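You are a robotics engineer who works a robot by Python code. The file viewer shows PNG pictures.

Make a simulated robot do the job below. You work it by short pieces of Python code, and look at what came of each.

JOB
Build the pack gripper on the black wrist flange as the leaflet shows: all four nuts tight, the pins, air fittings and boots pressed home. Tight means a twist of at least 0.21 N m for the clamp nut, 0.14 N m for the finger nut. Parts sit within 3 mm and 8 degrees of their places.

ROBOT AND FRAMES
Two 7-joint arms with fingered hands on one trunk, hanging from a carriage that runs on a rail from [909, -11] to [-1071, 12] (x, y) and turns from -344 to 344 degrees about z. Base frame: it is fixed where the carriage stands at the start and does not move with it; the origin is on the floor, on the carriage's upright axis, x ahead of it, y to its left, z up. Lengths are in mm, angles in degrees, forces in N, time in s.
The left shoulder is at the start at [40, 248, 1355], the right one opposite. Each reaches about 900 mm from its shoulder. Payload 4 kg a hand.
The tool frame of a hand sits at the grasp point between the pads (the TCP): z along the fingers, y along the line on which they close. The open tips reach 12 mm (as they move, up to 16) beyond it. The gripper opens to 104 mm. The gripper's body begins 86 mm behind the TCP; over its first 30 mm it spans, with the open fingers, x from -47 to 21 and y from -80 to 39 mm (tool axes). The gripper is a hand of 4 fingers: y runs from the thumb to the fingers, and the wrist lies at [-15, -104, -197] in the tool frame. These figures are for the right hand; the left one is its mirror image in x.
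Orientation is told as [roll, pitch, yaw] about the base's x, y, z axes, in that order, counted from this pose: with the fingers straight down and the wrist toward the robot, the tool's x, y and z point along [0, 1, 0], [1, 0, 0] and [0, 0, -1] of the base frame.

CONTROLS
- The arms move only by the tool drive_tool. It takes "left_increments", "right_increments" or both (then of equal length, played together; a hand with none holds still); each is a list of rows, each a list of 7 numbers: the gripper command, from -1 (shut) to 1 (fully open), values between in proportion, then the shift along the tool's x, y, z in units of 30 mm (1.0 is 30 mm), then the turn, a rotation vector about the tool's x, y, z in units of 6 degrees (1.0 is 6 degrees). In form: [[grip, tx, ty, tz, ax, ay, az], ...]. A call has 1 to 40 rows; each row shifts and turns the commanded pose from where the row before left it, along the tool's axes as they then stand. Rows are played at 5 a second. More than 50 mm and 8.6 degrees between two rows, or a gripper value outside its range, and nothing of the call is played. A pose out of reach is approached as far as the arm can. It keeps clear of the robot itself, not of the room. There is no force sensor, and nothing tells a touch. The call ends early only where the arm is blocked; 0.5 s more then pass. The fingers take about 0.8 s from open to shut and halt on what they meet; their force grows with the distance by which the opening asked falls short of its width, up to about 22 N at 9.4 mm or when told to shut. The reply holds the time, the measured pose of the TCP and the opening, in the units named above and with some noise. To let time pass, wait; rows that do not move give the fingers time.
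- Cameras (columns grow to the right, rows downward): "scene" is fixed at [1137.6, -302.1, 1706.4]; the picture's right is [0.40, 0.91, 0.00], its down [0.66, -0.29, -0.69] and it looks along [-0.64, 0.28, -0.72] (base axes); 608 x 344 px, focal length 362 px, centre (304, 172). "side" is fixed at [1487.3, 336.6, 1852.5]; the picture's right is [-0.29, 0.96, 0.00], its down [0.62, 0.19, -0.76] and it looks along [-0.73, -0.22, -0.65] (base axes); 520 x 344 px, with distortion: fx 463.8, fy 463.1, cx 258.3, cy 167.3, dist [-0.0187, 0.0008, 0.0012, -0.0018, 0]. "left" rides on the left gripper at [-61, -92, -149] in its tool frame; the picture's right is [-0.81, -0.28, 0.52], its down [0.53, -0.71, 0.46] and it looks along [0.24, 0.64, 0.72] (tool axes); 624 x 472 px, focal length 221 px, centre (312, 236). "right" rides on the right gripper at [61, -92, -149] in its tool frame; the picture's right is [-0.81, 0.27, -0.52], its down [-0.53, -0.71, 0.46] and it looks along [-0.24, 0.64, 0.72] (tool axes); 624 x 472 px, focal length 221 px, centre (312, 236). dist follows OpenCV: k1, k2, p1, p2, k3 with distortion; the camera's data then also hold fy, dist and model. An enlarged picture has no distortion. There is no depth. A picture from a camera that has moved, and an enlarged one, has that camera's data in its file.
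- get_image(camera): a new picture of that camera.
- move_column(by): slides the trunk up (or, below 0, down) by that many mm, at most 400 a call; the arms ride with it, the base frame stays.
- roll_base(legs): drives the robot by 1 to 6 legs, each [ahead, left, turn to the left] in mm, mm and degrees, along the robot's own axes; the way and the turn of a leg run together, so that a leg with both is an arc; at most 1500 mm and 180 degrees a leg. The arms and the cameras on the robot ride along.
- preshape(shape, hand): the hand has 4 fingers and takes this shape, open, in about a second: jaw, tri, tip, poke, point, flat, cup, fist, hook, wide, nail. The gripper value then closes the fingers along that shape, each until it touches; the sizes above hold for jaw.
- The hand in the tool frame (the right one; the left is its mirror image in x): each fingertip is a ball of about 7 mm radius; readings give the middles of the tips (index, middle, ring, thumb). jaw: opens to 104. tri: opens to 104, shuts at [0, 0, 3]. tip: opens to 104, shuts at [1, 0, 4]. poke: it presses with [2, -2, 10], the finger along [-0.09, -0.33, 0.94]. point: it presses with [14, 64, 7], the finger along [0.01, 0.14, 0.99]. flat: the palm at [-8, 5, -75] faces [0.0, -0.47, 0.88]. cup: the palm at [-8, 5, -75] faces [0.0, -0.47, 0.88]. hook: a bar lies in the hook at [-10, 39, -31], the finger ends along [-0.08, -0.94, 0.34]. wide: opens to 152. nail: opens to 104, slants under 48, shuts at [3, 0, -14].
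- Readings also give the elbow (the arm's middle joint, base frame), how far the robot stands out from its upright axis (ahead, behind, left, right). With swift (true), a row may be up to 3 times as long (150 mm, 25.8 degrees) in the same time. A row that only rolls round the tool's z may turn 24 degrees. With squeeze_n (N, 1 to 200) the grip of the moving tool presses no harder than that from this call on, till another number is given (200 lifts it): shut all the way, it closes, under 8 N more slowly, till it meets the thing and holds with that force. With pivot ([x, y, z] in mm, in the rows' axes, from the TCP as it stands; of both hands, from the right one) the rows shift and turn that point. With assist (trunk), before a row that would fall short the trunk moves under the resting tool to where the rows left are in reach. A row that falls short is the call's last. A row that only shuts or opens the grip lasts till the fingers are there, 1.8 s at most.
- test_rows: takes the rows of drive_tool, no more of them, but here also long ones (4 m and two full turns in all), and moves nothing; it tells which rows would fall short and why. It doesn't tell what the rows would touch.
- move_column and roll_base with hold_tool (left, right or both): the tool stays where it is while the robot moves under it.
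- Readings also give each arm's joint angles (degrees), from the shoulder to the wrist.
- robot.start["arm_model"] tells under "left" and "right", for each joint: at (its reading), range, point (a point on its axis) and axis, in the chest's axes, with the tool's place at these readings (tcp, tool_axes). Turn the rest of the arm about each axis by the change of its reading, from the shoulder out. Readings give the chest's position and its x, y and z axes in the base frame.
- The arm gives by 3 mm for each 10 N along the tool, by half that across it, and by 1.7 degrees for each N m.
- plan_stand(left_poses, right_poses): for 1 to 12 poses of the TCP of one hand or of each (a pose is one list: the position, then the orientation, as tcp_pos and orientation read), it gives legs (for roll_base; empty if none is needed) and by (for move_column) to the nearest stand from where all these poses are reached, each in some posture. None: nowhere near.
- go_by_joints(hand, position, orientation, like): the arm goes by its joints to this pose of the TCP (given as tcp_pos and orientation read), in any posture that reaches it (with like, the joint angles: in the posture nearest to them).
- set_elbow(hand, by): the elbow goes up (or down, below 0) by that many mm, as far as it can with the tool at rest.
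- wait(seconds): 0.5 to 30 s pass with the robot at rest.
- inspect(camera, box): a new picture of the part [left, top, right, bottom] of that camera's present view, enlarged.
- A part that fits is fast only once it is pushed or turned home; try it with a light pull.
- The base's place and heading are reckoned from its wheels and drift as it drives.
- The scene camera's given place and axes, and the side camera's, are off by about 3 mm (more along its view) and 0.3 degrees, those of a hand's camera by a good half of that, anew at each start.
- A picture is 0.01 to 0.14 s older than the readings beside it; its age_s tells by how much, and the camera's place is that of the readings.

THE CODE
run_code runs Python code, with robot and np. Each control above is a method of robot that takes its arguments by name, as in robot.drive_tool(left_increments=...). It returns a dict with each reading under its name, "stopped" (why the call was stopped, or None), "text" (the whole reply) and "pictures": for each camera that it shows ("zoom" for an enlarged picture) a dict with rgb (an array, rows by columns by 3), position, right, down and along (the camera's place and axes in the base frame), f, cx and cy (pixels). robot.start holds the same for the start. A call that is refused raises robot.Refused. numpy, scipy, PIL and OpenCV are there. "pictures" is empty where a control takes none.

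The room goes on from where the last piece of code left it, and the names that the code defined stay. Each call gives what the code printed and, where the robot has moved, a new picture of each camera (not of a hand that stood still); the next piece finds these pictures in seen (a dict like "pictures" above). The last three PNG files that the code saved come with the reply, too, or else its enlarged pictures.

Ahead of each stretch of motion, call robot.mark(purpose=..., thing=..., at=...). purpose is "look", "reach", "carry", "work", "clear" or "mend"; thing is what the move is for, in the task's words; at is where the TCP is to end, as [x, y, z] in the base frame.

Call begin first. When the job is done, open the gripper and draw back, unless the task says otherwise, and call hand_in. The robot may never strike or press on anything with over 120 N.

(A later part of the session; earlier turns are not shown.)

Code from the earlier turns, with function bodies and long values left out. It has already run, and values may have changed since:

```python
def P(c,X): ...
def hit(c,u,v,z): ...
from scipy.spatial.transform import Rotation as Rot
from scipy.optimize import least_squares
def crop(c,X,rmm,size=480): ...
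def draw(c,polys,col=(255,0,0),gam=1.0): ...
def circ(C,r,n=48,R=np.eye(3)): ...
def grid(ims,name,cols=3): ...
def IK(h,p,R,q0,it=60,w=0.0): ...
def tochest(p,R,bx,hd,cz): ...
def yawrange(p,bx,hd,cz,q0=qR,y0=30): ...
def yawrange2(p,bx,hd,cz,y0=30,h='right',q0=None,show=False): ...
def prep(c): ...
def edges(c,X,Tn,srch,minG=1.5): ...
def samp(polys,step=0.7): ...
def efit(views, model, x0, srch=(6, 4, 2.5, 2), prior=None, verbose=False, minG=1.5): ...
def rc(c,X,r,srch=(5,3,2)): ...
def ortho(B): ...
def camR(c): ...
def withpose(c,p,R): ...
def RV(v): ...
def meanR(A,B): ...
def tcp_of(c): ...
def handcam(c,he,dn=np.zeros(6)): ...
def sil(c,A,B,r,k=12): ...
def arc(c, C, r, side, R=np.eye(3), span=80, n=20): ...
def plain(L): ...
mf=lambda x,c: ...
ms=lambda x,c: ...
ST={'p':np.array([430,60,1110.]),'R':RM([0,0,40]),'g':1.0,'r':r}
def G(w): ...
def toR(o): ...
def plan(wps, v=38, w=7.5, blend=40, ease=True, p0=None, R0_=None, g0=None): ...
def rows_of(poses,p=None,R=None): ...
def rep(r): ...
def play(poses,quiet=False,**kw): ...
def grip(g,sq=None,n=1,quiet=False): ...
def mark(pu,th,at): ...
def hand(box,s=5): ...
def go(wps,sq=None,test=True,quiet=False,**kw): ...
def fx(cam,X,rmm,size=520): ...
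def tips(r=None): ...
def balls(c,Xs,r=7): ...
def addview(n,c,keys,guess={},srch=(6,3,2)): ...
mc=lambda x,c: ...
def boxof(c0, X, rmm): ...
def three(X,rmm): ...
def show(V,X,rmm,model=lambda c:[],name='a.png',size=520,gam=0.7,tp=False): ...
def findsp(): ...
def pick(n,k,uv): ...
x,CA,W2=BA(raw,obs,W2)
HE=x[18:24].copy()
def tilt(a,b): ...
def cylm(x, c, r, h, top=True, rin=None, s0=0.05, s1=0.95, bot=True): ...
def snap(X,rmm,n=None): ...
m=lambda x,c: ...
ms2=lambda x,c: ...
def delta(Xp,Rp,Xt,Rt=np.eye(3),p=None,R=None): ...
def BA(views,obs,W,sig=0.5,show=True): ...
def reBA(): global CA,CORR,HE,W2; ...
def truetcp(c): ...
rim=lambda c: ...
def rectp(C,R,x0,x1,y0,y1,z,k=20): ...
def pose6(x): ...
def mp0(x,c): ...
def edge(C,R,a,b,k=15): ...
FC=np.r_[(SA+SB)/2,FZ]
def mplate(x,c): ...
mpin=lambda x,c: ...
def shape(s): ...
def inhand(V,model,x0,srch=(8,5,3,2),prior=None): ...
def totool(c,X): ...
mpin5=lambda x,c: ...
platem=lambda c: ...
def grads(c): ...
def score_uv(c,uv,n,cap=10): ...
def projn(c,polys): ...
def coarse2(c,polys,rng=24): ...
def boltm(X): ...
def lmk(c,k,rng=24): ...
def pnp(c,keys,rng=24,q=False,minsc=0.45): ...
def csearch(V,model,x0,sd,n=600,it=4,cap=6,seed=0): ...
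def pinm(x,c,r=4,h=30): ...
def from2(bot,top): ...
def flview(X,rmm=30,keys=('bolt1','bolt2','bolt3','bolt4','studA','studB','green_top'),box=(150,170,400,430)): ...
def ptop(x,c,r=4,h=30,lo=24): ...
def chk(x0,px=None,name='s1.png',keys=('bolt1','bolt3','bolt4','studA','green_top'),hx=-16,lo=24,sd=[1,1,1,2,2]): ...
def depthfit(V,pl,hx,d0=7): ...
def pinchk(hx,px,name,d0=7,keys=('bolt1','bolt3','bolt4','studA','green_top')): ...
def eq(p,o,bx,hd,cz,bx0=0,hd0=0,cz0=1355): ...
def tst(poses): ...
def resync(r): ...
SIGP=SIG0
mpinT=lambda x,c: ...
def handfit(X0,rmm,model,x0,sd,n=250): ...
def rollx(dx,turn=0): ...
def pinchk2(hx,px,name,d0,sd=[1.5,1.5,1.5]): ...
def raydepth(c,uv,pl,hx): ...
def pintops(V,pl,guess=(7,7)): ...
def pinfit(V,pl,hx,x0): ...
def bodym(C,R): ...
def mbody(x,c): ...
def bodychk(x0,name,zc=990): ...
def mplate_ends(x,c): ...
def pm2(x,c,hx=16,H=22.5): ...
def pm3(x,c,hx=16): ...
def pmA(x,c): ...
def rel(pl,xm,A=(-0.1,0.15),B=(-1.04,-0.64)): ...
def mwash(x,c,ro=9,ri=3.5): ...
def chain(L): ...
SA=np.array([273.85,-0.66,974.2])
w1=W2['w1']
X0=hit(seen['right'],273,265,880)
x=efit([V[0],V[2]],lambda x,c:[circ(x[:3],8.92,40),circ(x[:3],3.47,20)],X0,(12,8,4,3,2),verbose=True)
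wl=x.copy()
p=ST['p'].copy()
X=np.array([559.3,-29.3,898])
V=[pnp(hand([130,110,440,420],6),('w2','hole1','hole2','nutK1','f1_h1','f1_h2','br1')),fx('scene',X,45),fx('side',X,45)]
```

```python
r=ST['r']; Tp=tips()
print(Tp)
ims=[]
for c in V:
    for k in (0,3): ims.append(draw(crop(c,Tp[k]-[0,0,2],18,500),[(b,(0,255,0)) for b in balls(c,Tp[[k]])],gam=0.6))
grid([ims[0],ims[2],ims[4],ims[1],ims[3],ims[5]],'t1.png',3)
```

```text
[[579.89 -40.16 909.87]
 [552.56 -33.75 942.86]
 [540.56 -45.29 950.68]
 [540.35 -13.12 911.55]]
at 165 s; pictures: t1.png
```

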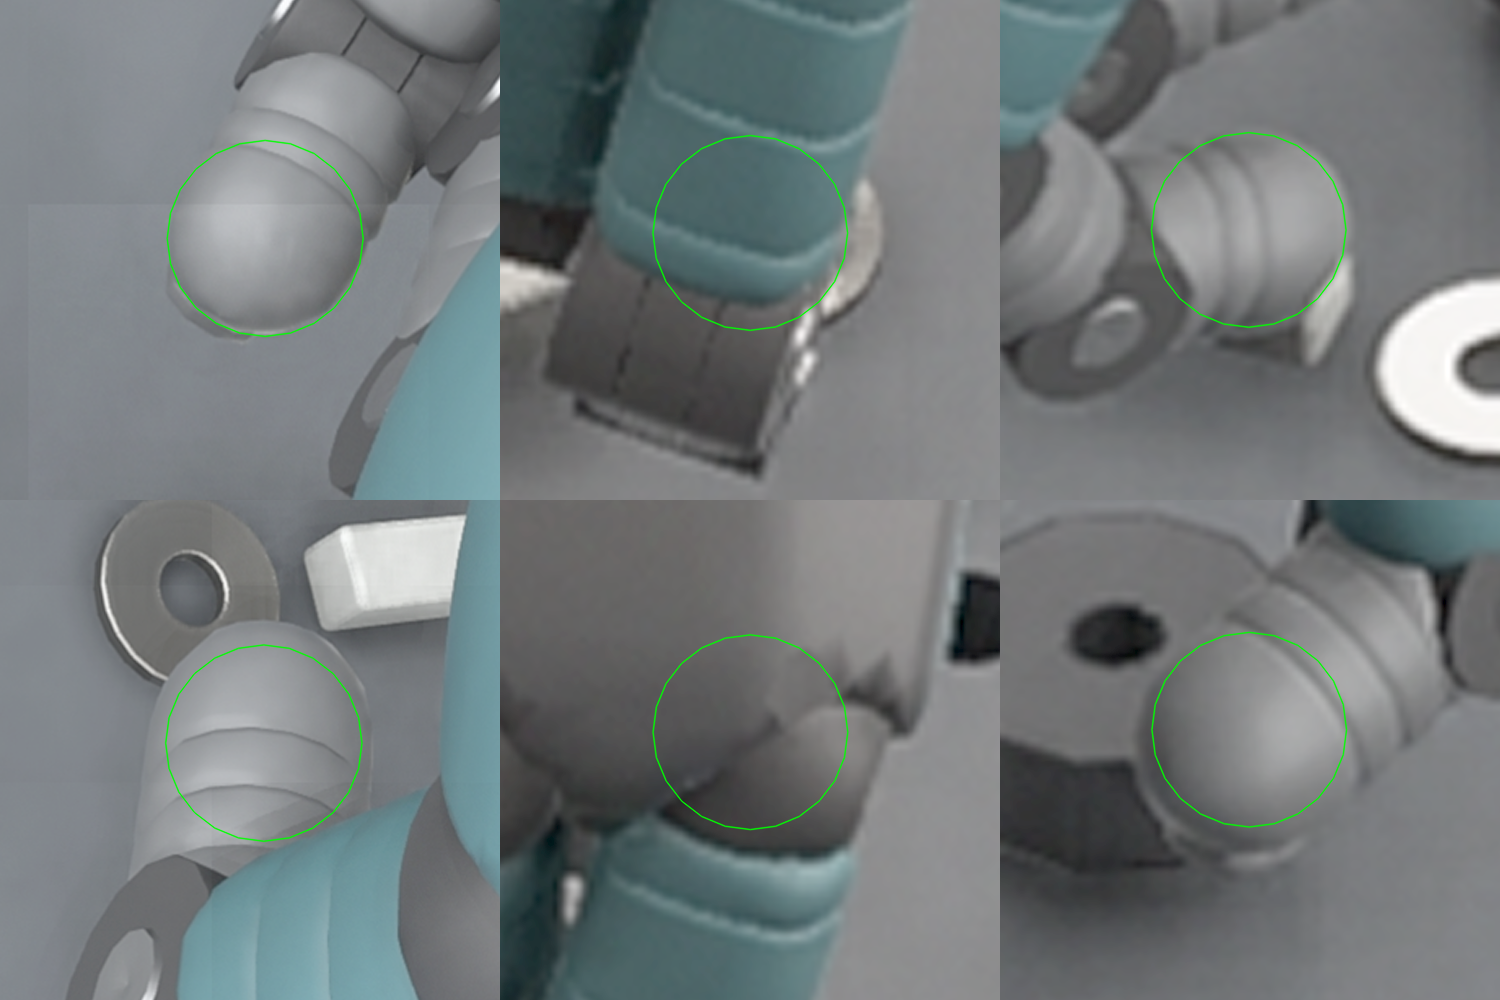

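```python
d=ST['R']@np.array([-4.1,0.4,19.0])
p=ST['p']+d+[-0.5,0,0]
go([(p+[0,0,7],None,G(24)),(p,None,G(22))],v=7,blend=4)
X=np.array([559.3,-29.3,885])
V=[pnp(hand([130,110,440,420],6),('w2','hole1','hole2','nutK1','f1_h1','f1_h2','br1')),fx('scene',X,45),fx('side',X,45)]
print('true',truetcp(V[0])[0],'cmd',ST['p'],'washer in tool',totool(V[0],wl))
show(V,X,30,lambda c:[circ(wl,9)],name='t2.png',tp=True,size=660)
```

```text
t 165.9 tcp [559.6, -31.8, 876.9] [0.4, 0.0, -35.0] err [ 4.1  1.6 -2.1] w 21.4 | q [22.6, 21.2, -71.6, 79.7, -5.0, -83.9, 116.7] elbow [359.7, -288.5, 1220.2]
   tips [[2.9, 18.4, -13.3], [-8.9, -4.0, -46.2], [-25.0, -6.7, -55.1], [2.8, -18.8, -15.6]] chest [110.1, -0.8, 1507.0] stopped: None
pnp [ 0.56 -0.68  0.12  0.   -0.   -0.01] {'w2': ([0.1, 0.0], 0.89), 'hole2': ([-0.0, -0.1], 0.58)}
true [559.54 -31.72 877.46] cmd [555.48 -33.39 879.  ] washer in tool [ 1.88 -1.55 -2.8 ]
at 166 s; pictures: scene, right, side, t2.png
```

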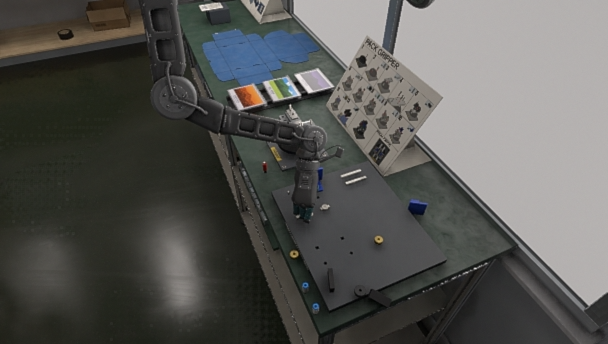

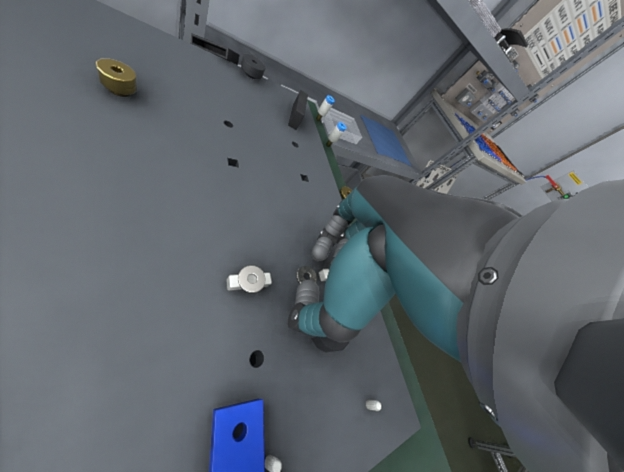

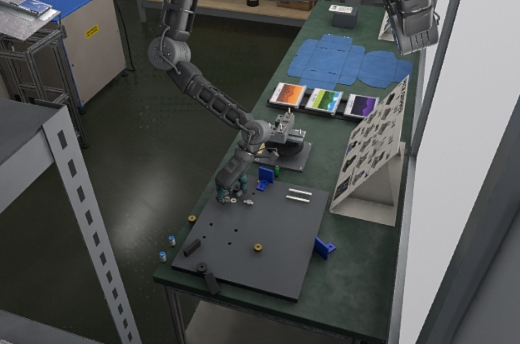

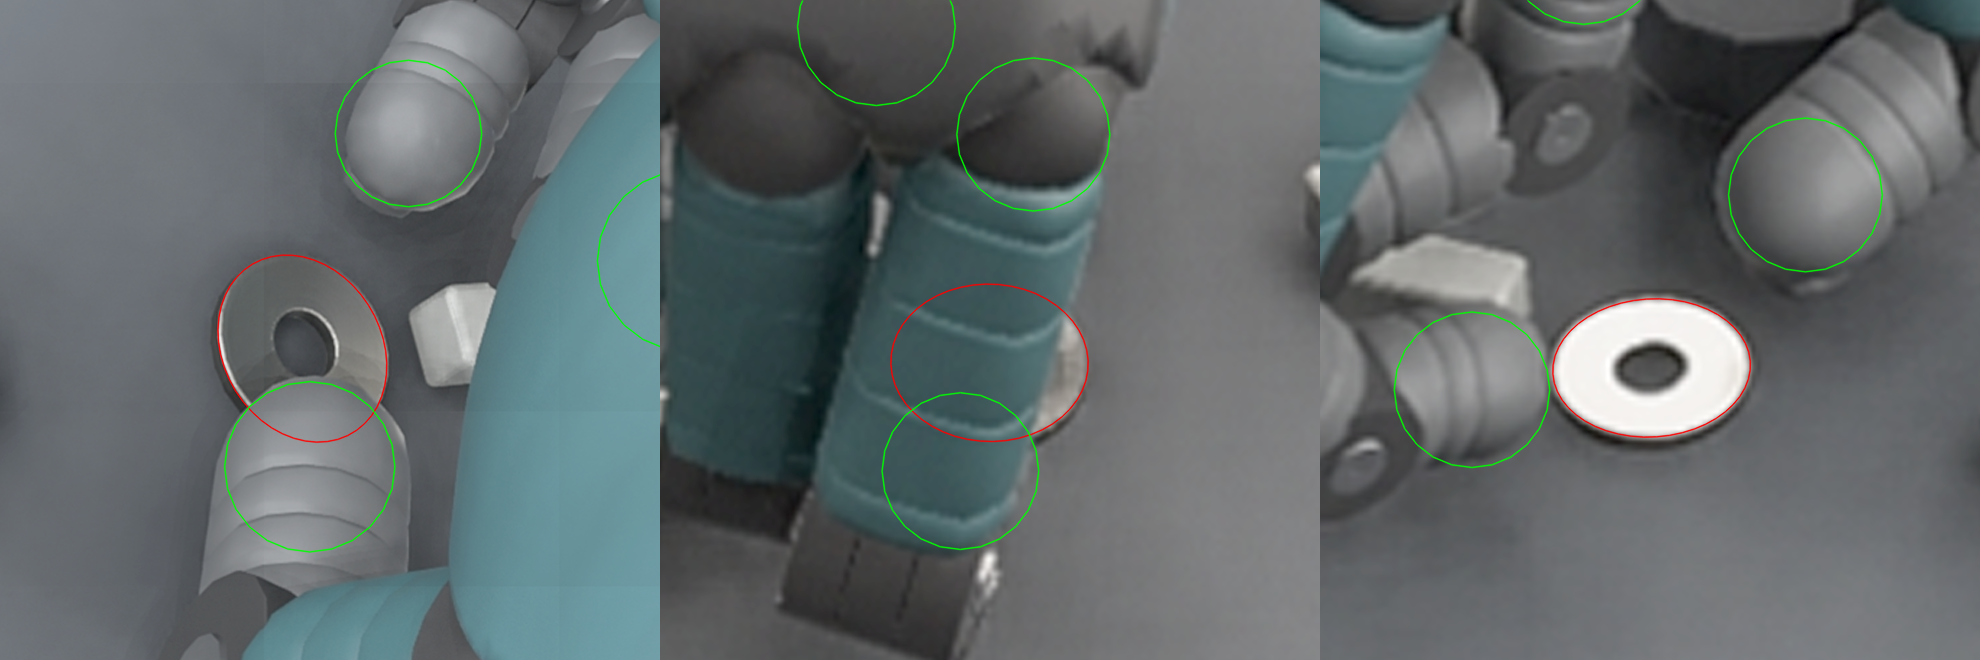

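```python
p=ST['p']+ST['R']@np.array([-0.9,-1.3,6.0])
go([(p,None,G(22))],v=4,quiet=True)
grip(-1,5)
V=[pnp(hand([130,110,440,420],6),('w2','hole1','hole2','nutK1','f1_h1','f1_h2','br1')),fx('scene',X,45),fx('side',X,45)]
print('true',truetcp(V[0])[0],'cmd',ST['p'],'washer in tool',totool(V[0],wl))
show(V,wl+[0,0,2],25,lambda c:[circ(wl,9)],name='t1.png',tp=True,size=660)
```

```text
t 168.1 tcp [556.3, -31.8, 872.2] [0.4, 0.0, -35.0] err [ 2.4  1.6 -0.8] w 10.1 | q [22.3, 20.9, -71.7, 78.9, -5.4, -83.4, 117.1] elbow [356.6, -285.8, 1217.0]
   tips [[4.6, 11.9, -12.8], [-7.7, -3.1, -51.4], [-24.7, -6.4, -59.8], [3.4, -14.4, -15.1]] chest [110.1, -0.9, 1507.1] stopped: None
pnp [-0.29 -0.12 -0.31  0.06  0.06 -0.04] {'w2': ([-0.0, -0.6], 0.77), 'hole2': ([0.1, 0.3], 0.67), 'br1': ([-0.2, 0.7], 0.46)}
true [556.82 -32.12 872.08] cmd [553.89 -33.38 873.  ] washer in tool [ 3.81  0.43 -8.16]
at 168 s; pictures: scene, right, side, t1.png
```

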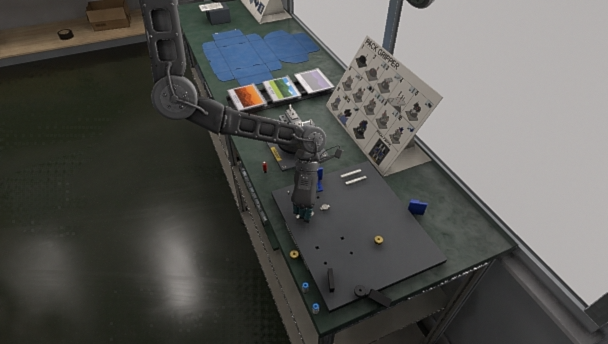

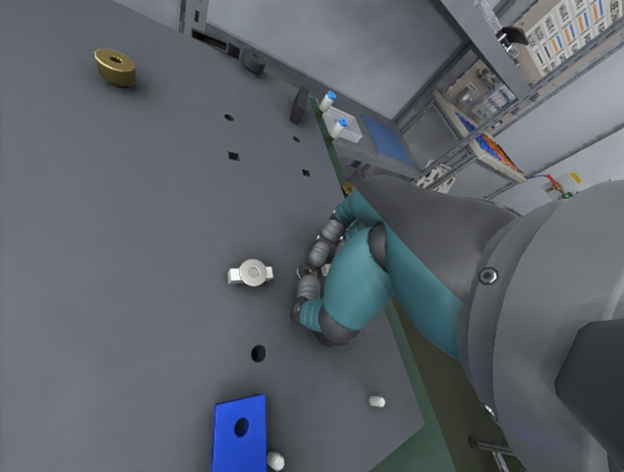

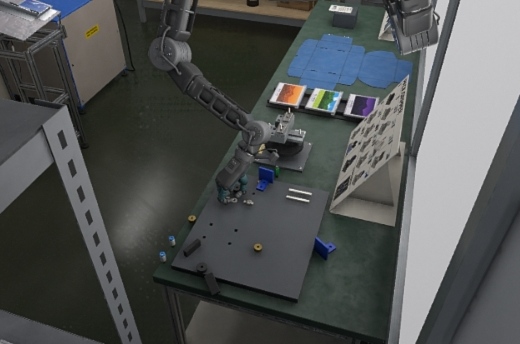

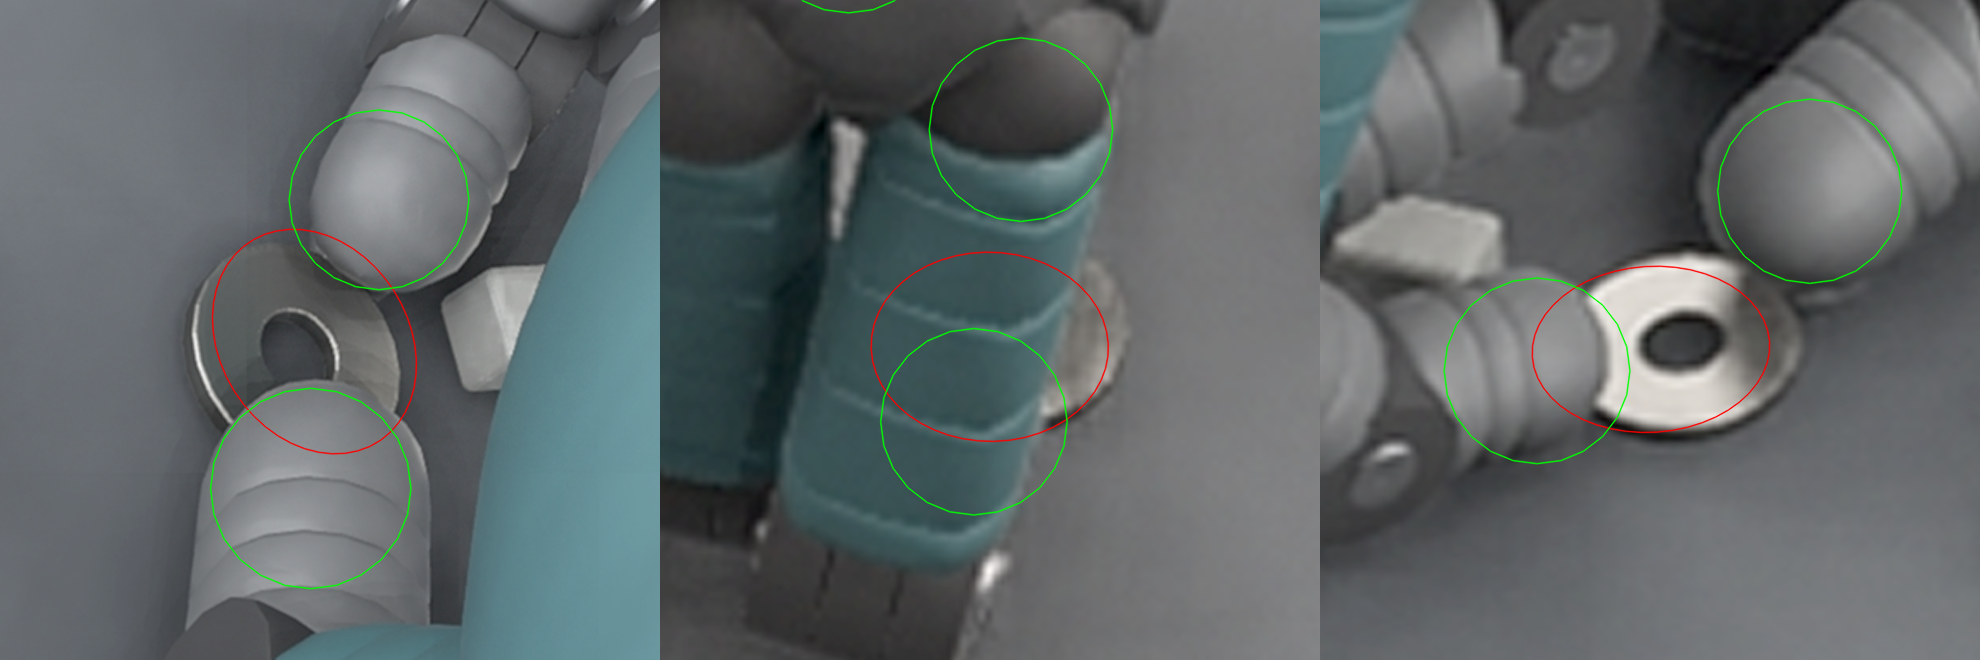

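```python
p=ST['p'].copy()
play([(p+[0,0,z],ST['R'],-1) for z in (4,12,20,28)])
X=np.array(ST['r']['right_tcp_pos'])+ST['R']@[4,-1,-8]
V=[pnp(hand([130,110,440,420],6),('w2','hole1','hole2','nutK1','f1_h1','f1_h2','br1')),fx('scene',X,45),fx('side',X,45)]
mw=lambda x,c:[circ(x[:3],8.92,40,tilt(x[3],x[4])),circ(x[:3],3.47,20,tilt(x[3],x[4]))]
xw=csearch([V[0],V[2]],mw,list(X)+[0,0],[2,2,2,6,6]); xw=efit([V[0],V[2]],mw,xw,(3,2,2),verbose=True);print(xw,totool(V[0],xw[:3]))
show(V,X,22,lambda c:mw(xw,c),name='t2.png',size=660)
```

```text
t 169.4 tcp [555.6, -31.3, 898.8] [0.4, 0.0, -35.0] err [ 1.7  2.1 -2.2] w 9.7 | q [22.9, 23.3, -71.5, 85.1, -4.1, -87.5, 116.1] elbow [361.9, -297.3, 1224.2]
   tips [[3.2, 12.3, -13.0], [-7.9, -1.8, -57.2], [-24.9, -5.2, -64.4], [2.7, -15.3, -14.2]] chest [110.0, -0.7, 1507.2] stopped: None
pnp [-0.19 -0.35  0.26  0.01  0.   -0.  ] {'w2': ([0.3, -0.2], 0.81), 'hole2': ([-0.1, 0.2], 0.74), 'br1': ([-0.1, -0.0], 0.57)}
n 97 med 0.31
[556.8  -27.37 907.71   0.73   1.16] [ 4.52 -1.61 -8.11]
at 169 s; pictures: scene, right, side, t2.png
```

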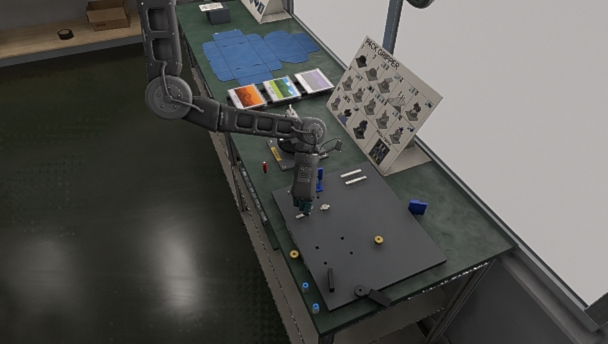

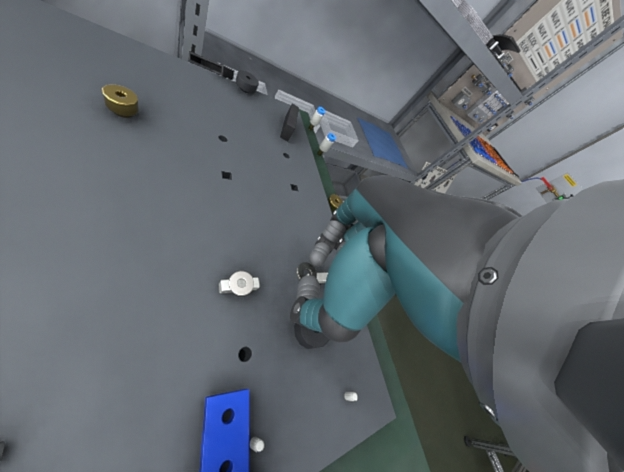

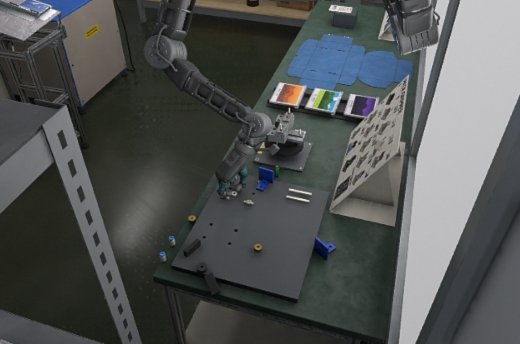

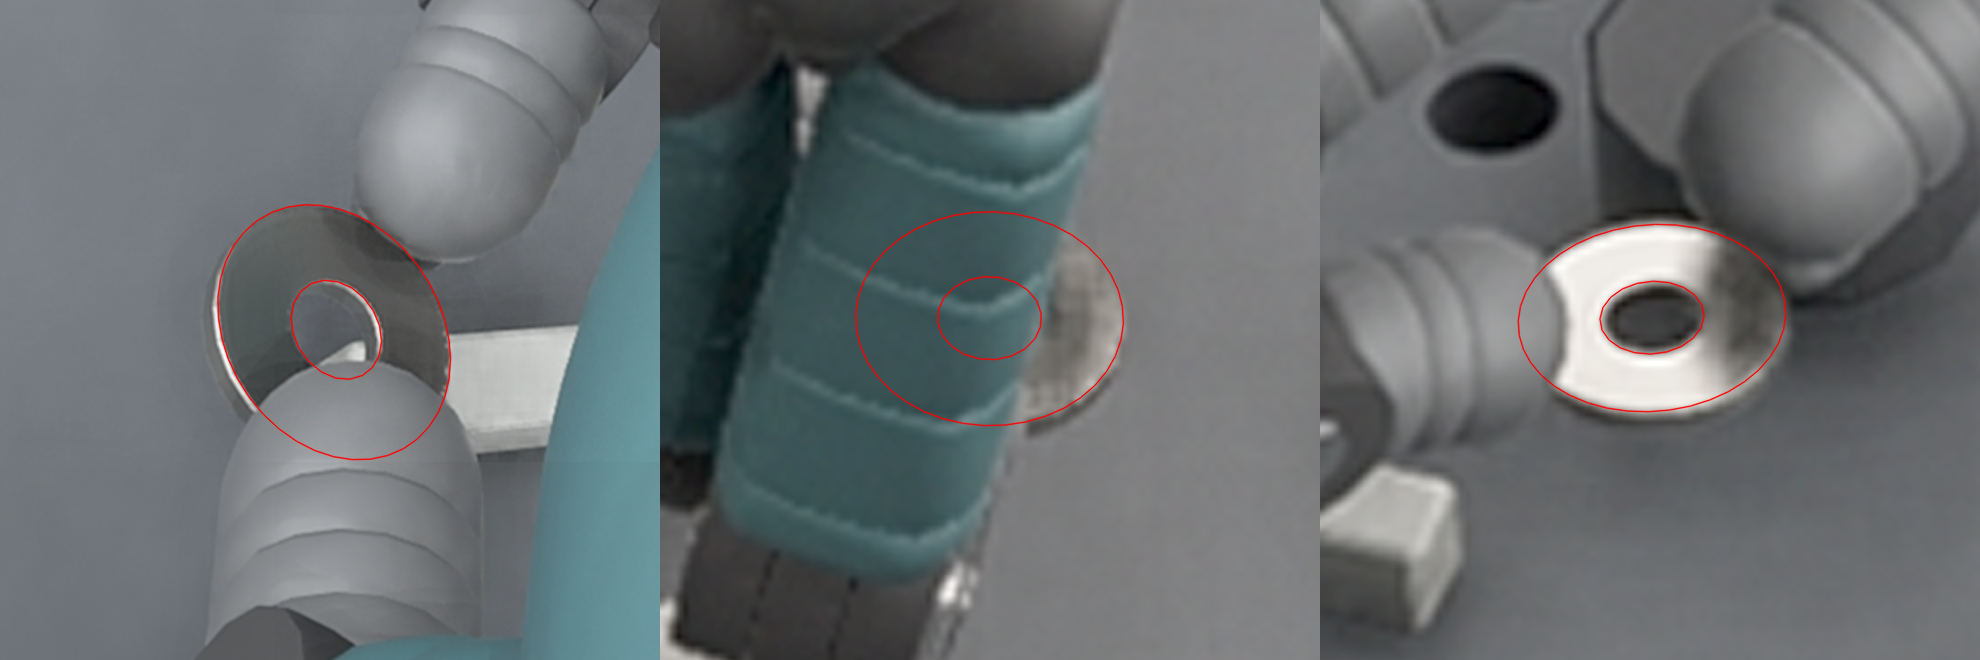

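```python
wt=np.array([4.52,-1.61,-8.11])
R0=toR(0); p=SA+[0,0,9]-R0@wt+[-1.5,-0.5,1.5]
mark('carry','washer',p)
go([(ST['p']+[-8,0,40],-32),([450,-22,992],-15),(p+[12,0,16],0),(p,0)],v=32,blend=35)
def washchk(S_,name,keys=('bolt1','bolt2','bolt3','bolt4','green_top'),fixv=(2,)):
    X=np.array(ST['r']['right_tcp_pos'])+ST['R']@wt
    V=[pnp(hand([130,110,440,440],6),keys),fx('scene',X,45),fx('side',X,45)]
    p_,R_=truetcp(V[0]); X=p_+R_@wt; VV=[V[0]]+[V[i] for i in fixv]
    xw=csearch(VV,mw,list(X)+[0,0],[1,1,1,3,3],n=300); xw=efit(VV,mw,xw,(3,2,2),verbose=True);print('washer',xw,'tool',totool(V[0],xw[:3]),'rel stud',xw[:3]-S_,'true',p_,'cmd',ST['p'])
    show(V,(X+S_)/2,25,lambda c:mw(xw,c)+[circ(S_,2),circ(S_-[0,0,1],3),circ(S_-[0,0,16.3],3.5)],name=name,size=660); return xw,V
xw,V=washchk(SA,'t1.png')
```

```text
t 172.2 tcp [275.5, -4.2, 972.7] [0.2, -0.3, -0.4] err [ 1.5  1.5 -3.9] w 9.8 | q [12.1, 29.0, -99.4, 118.3, -27.6, -101.6, 109.6] elbow [298.2, -343.9, 1214.3]
   tips [[3.2, 12.3, -13.0], [-7.9, -1.8, -57.2], [-24.9, -5.2, -64.4], [2.7, -15.3, -14.2]] chest [109.9, -0.8, 1506.6] stopped: None
pnp [ 0.14  0.09 -0.02  0.   -0.   -0.  ] {'bolt3': ([-0.0, -0.0], 0.71)}
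n 82 med 0.72
washer [273.89   0.84 980.54  -0.48  -2.18] tool [ 4.45 -1.56 -7.46] rel stud [0.04 1.5  6.34] true [275.47  -3.6  973.08] cmd [273.96  -5.68 976.59]
at 172 s; pictures: scene, right, side, t1.png
```

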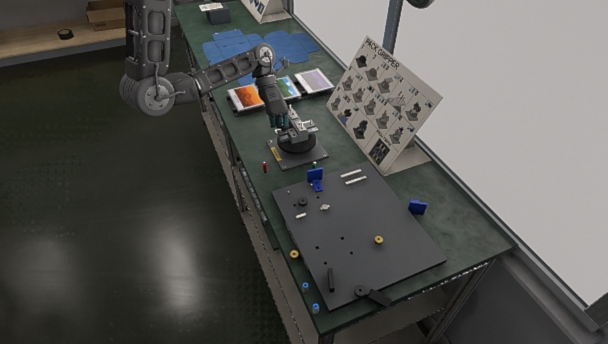

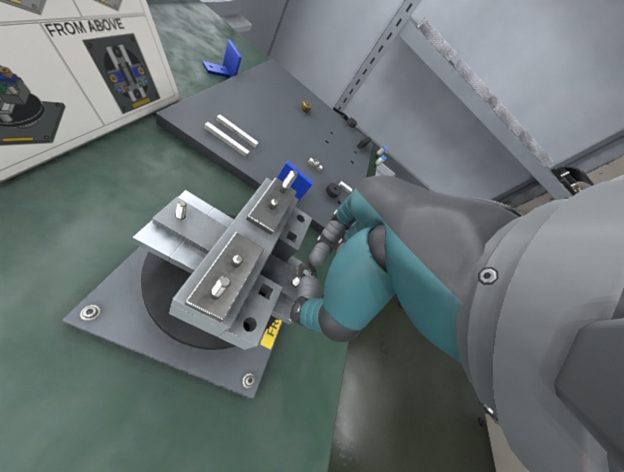

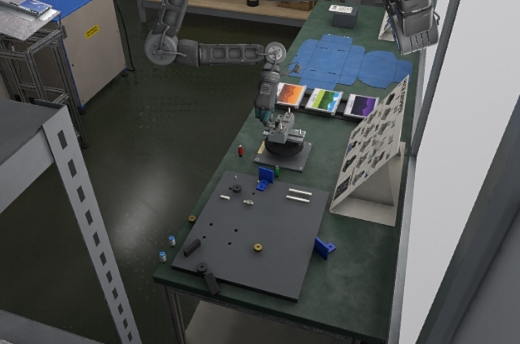

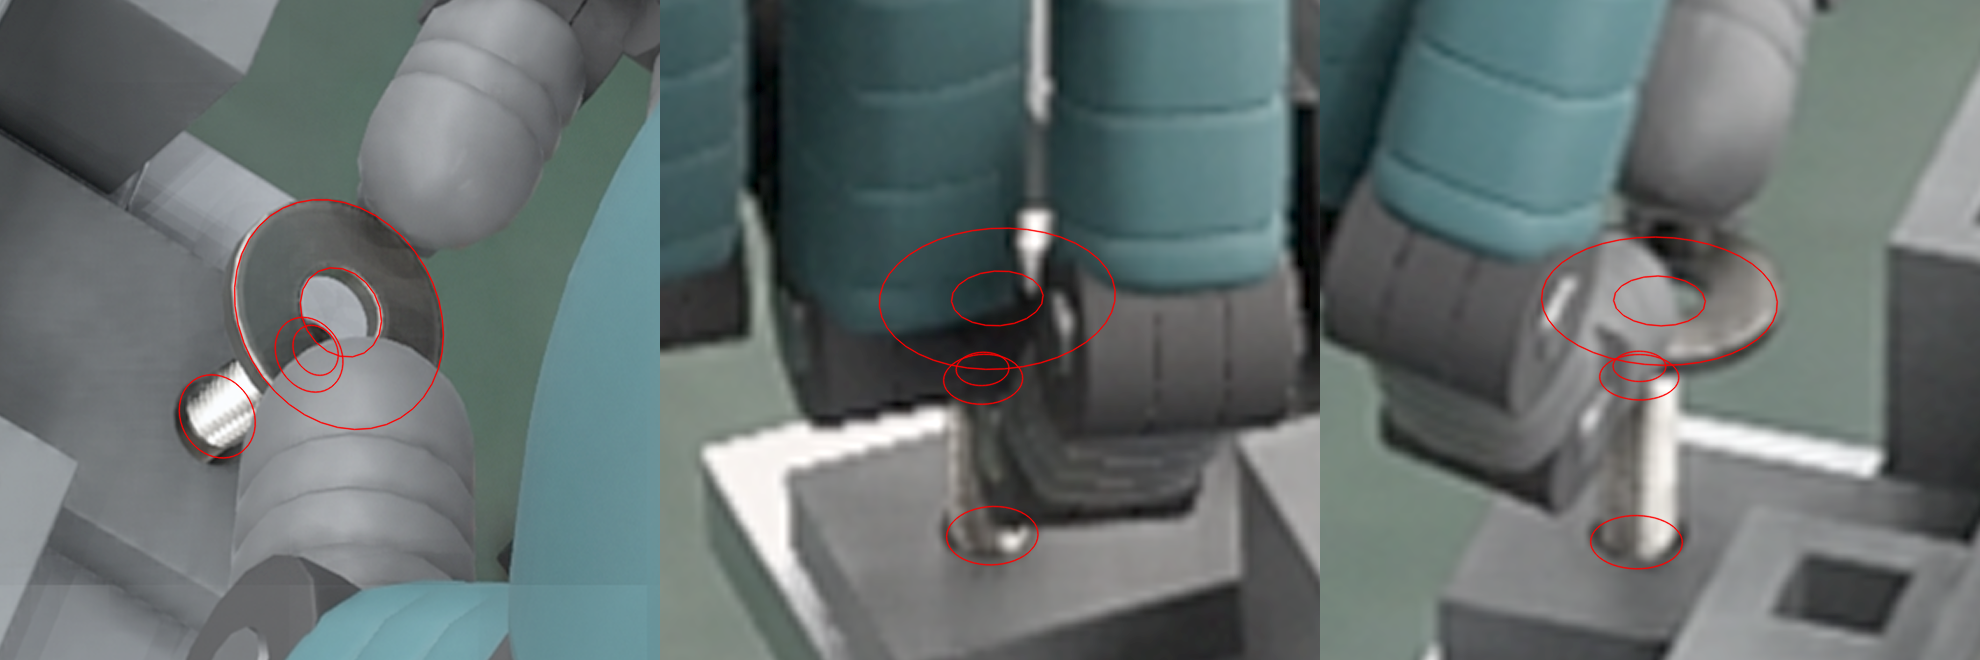

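```python
Xb=np.array([FC[0],FC[1],975]);Vf=[fx('scene',Xb,90),fx('side',Xb,90)]
def mbody2(x,c):
    C,R=pose6(x);L=[(C+np.array([[-13,35,8],[-13,64,8],[13,64,8],[13,35,8]])@R.T,8)]
    for s in(1,-1): L+=[rectp(C,R,s*8.2,s*59.8,-10.8,10.8,42,12),(C+np.array([[s*18,-17,26],[s*18,-38,26],[s*60,-38,26],[s*60,-17,26]])@R.T,12),rectp(C,R,s*27-4.34,s*27+4.34,-32.34,-23.66,26,5),circ(C+R@np.array([s*51,-28,26]),4.33,20,R)]
    if c['position'][0]>600: L+=[edge(C,R,[60,-38,0],[60,17,0],15)]
    return L
BP=efit(Vf,mbody2,[274.1,51.3,949.87,0,0,-0.8],(6,4,3,2),verbose=True);print(BP)
def hview(box=(70,150,420,420),keys=('bolt1','bolt2','bolt3','bolt4'),model=None,q=False):
    c0=hand(list(box),6); c=pnp(c0,keys,q=True); model=model or (lambda c:mbody2(BP,c))
    got=c['got']; Xs=np.array([W2[k] for k in got]).reshape(-1,3);U=np.array(list(got.values())).reshape(-1,2)
    p0,R0_=c0['tcpm']; p1,R1=truetcp(c); y=np.r_[p1-p0,np.degrees(Rot.from_matrix(R1@R0_.T).as_rotvec())]
    for s in(8,5,3,2):
        cc=handcam(c,HE,y); X,Tn=samp(model(cc)); e,n,ok,b=edges(cc,X,Tn,s,1.5)
        def f(y):
            d=handcam(c,HE,y); return np.r_[(np.sum((P(d,X)-e)*n,1)*np.minimum(1,b/6)**.5)[ok]*0.5,(P(d,Xs)-U).ravel()/0.8 if len(Xs) else [],y/np.array(SIGP)]
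        y=least_squares(f,y,loss='cauchy',f_scale=1.0).x
    cc=handcam(c,HE,y)
    if not q: print('hview',y,list(got),np.median(np.abs(f(y))).round(2))
    return cc
def washchk(S_,name,fixv=(2,),**kw):
    X=np.array(ST['r']['right_tcp_pos'])+ST['R']@wt
    V=[hview(**kw),fx('scene',X,45),fx('side',X,45)]
    p_,R_=truetcp(V[0]); X=p_+R_@wt; VV=[V[0]]+[V[i] for i in fixv]
    xw=efit(VV,mw,list(X)+[0,0],(4,3,2,2),prior=[.7,.7,.7,3,3],verbose=True);print('washer',xw,'tool',totool(V[0],xw[:3]),'rel stud',xw[:3]-S_,'by wt',X-S_,'true',p_,'cmd',ST['p'])
    show(V,(X+S_)/2,25,lambda c:mw(xw,c)+[circ(S_,2),circ(S_-[0,0,1],3),circ(S_-[0,0,16.3],3.5)],name=name,size=660); return xw,V
xw,V=washchk(SA,'t2.png'); Cb,Rb=pose6(BP); show(V[:1],Xb,90,lambda c:bodym(Cb,Rb),name='t3.png',size=900)
```

```text
n 518 med 0.24
[273.75  51.15 949.73  -0.27   0.02  -1.06]
hview [-0.43 -0.02  0.35 -0.25  0.01 -0.01] ['bolt3', 'bolt4'] 0.28
n 87 med 0.37
washer [273.33   0.86 981.23  -0.74   0.7 ] tool [ 4.55 -1.55 -7.79] rel stud [-0.52  1.52  7.03] by wt [-0.58  1.49  7.35] true [274.9   -3.71 973.45] cmd [273.96  -5.68 976.59]
at 172 s; pictures: t2.png
```

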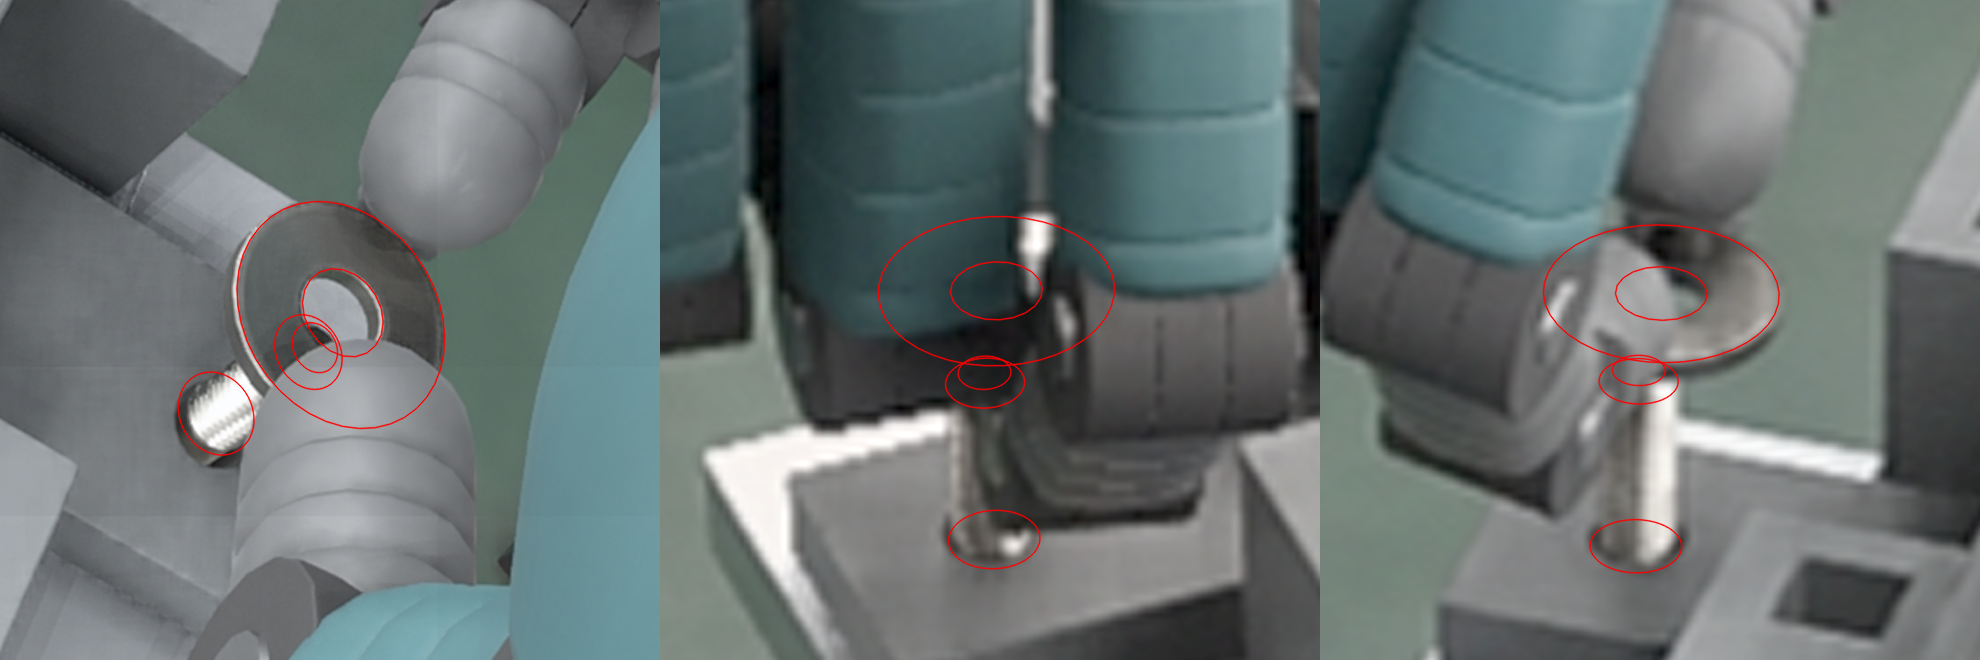

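```python
go([(ST['p']+[0.3,-1.6,-4.0],None)],v=3)
xw,V=washchk(SA,'t1.png')
```

```text
t 173.1 tcp [275.7, -6.2, 969.0] [0.2, -0.3, -0.4] err [ 1.4  1.1 -3.6] w 9.8 | q [12.0, 29.2, -99.3, 117.8, -27.6, -100.9, 109.9] elbow [300.6, -348.3, 1215.4]
   tips [[3.2, 12.3, -13.0], [-7.9, -1.8, -57.2], [-24.9, -5.2, -64.4], [2.7, -15.3, -14.2]] chest [110.0, -0.8, 1506.6] stopped: None
hview [-0.63  0.32  0.56 -0.27  0.01  0.02] ['bolt3', 'bolt4'] 0.29
n 95 med 0.55
washer [274.04  -0.59 977.38  -2.    -0.85] tool [ 4.7  -1.74 -7.76] rel stud [0.19 0.07 3.18] by wt [ 0.32 -0.1   3.53] true [275.79  -5.3  969.63] cmd [274.26  -7.28 972.59]
at 173 s; pictures: scene, right, side, t1.png
```

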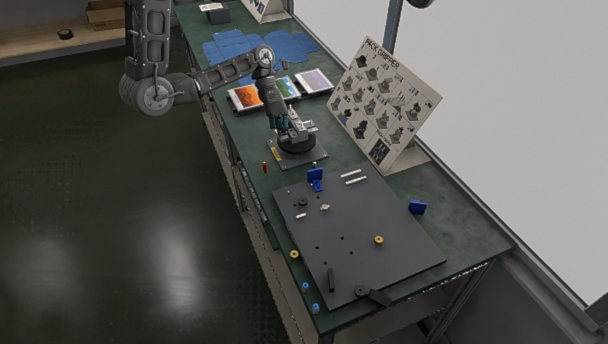

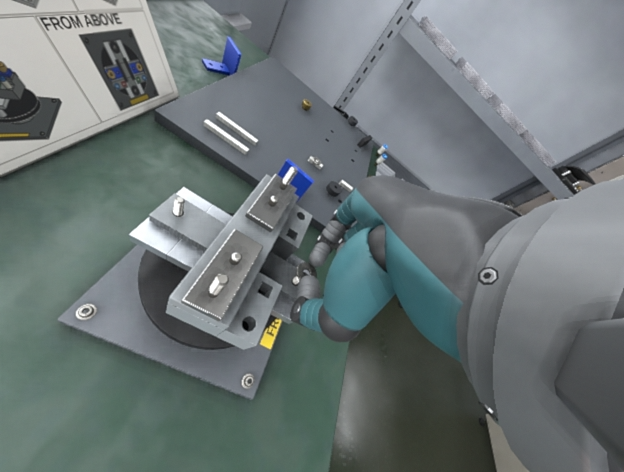

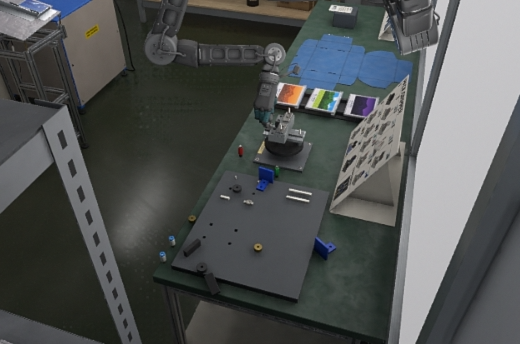

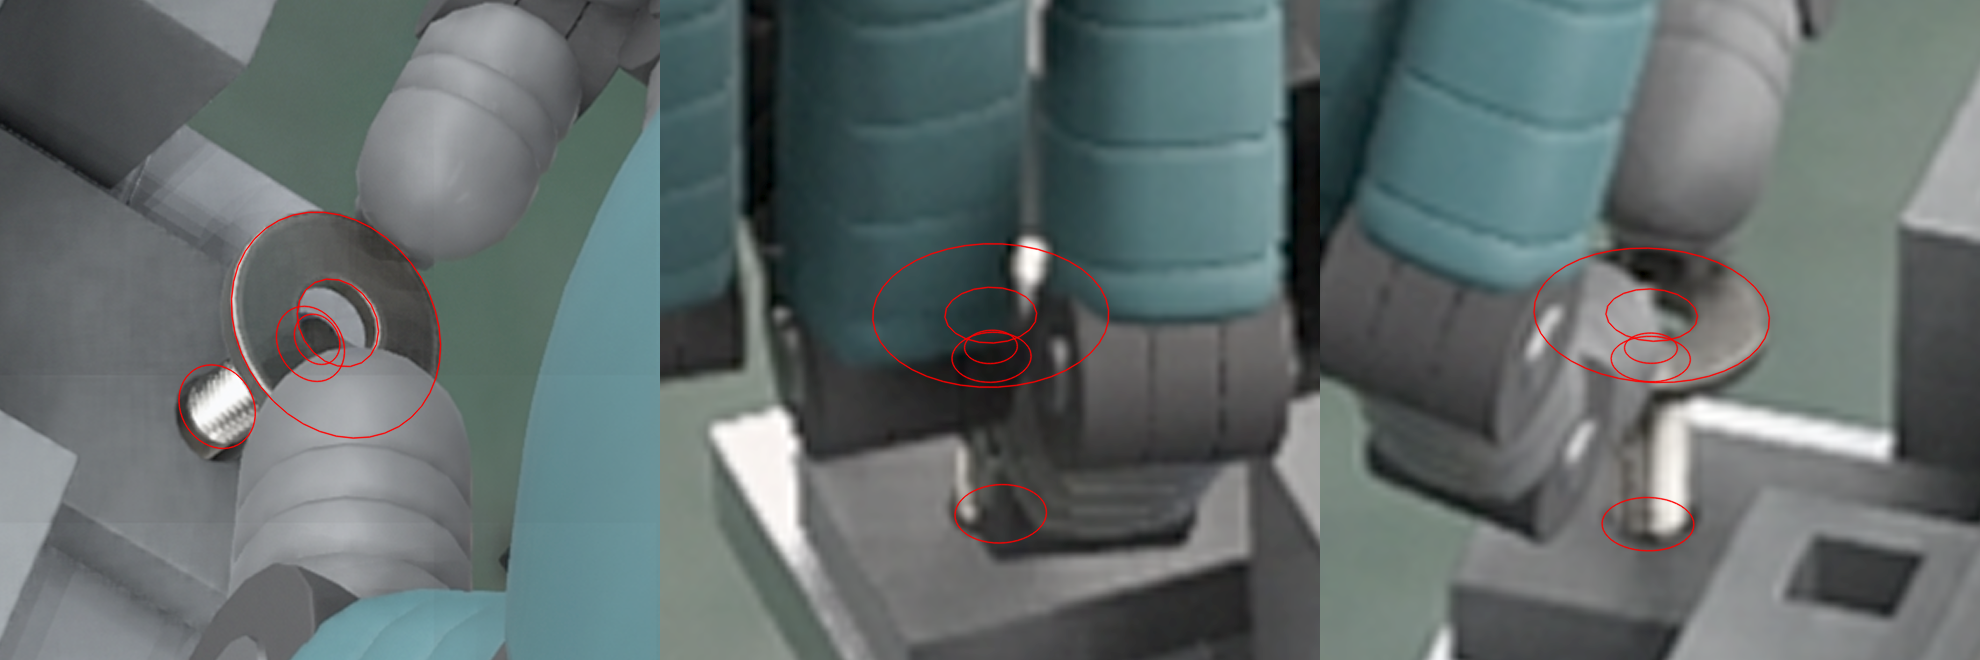

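```python
go([(ST['p']+[-0.5,0,-9.0],None)],v=4)
xw,V=washchk(SA,'t2.png')
```

```text
t 174.2 tcp [277.6, -6.1, 960.9] [0.2, -0.3, -0.4] err [ 3.8  1.2 -2.7] w 9.8 | q [11.7, 29.0, -99.2, 116.0, -27.7, -99.6, 110.5] elbow [295.8, -346.5, 1215.3]
   tips [[3.2, 12.3, -13.0], [-7.9, -1.8, -57.2], [-24.9, -5.2, -64.4], [2.7, -15.3, -14.2]] chest [110.0, -0.8, 1506.6] stopped: None
hview [-0.8  -0.39 -0.5  -0.27  0.01 -0.04] ['bolt3', 'bolt4'] 0.28
n 90 med 0.42
washer [274.09  -0.8  967.83  -0.43   0.81] tool [ 4.66 -1.66 -8.  ] rel stud [ 0.24 -0.14 -6.37] by wt [ 0.29 -0.28 -6.26] true [275.77  -5.48 959.84] cmd [273.76  -7.28 963.59]
at 174 s; pictures: scene, right, side, t2.png
```

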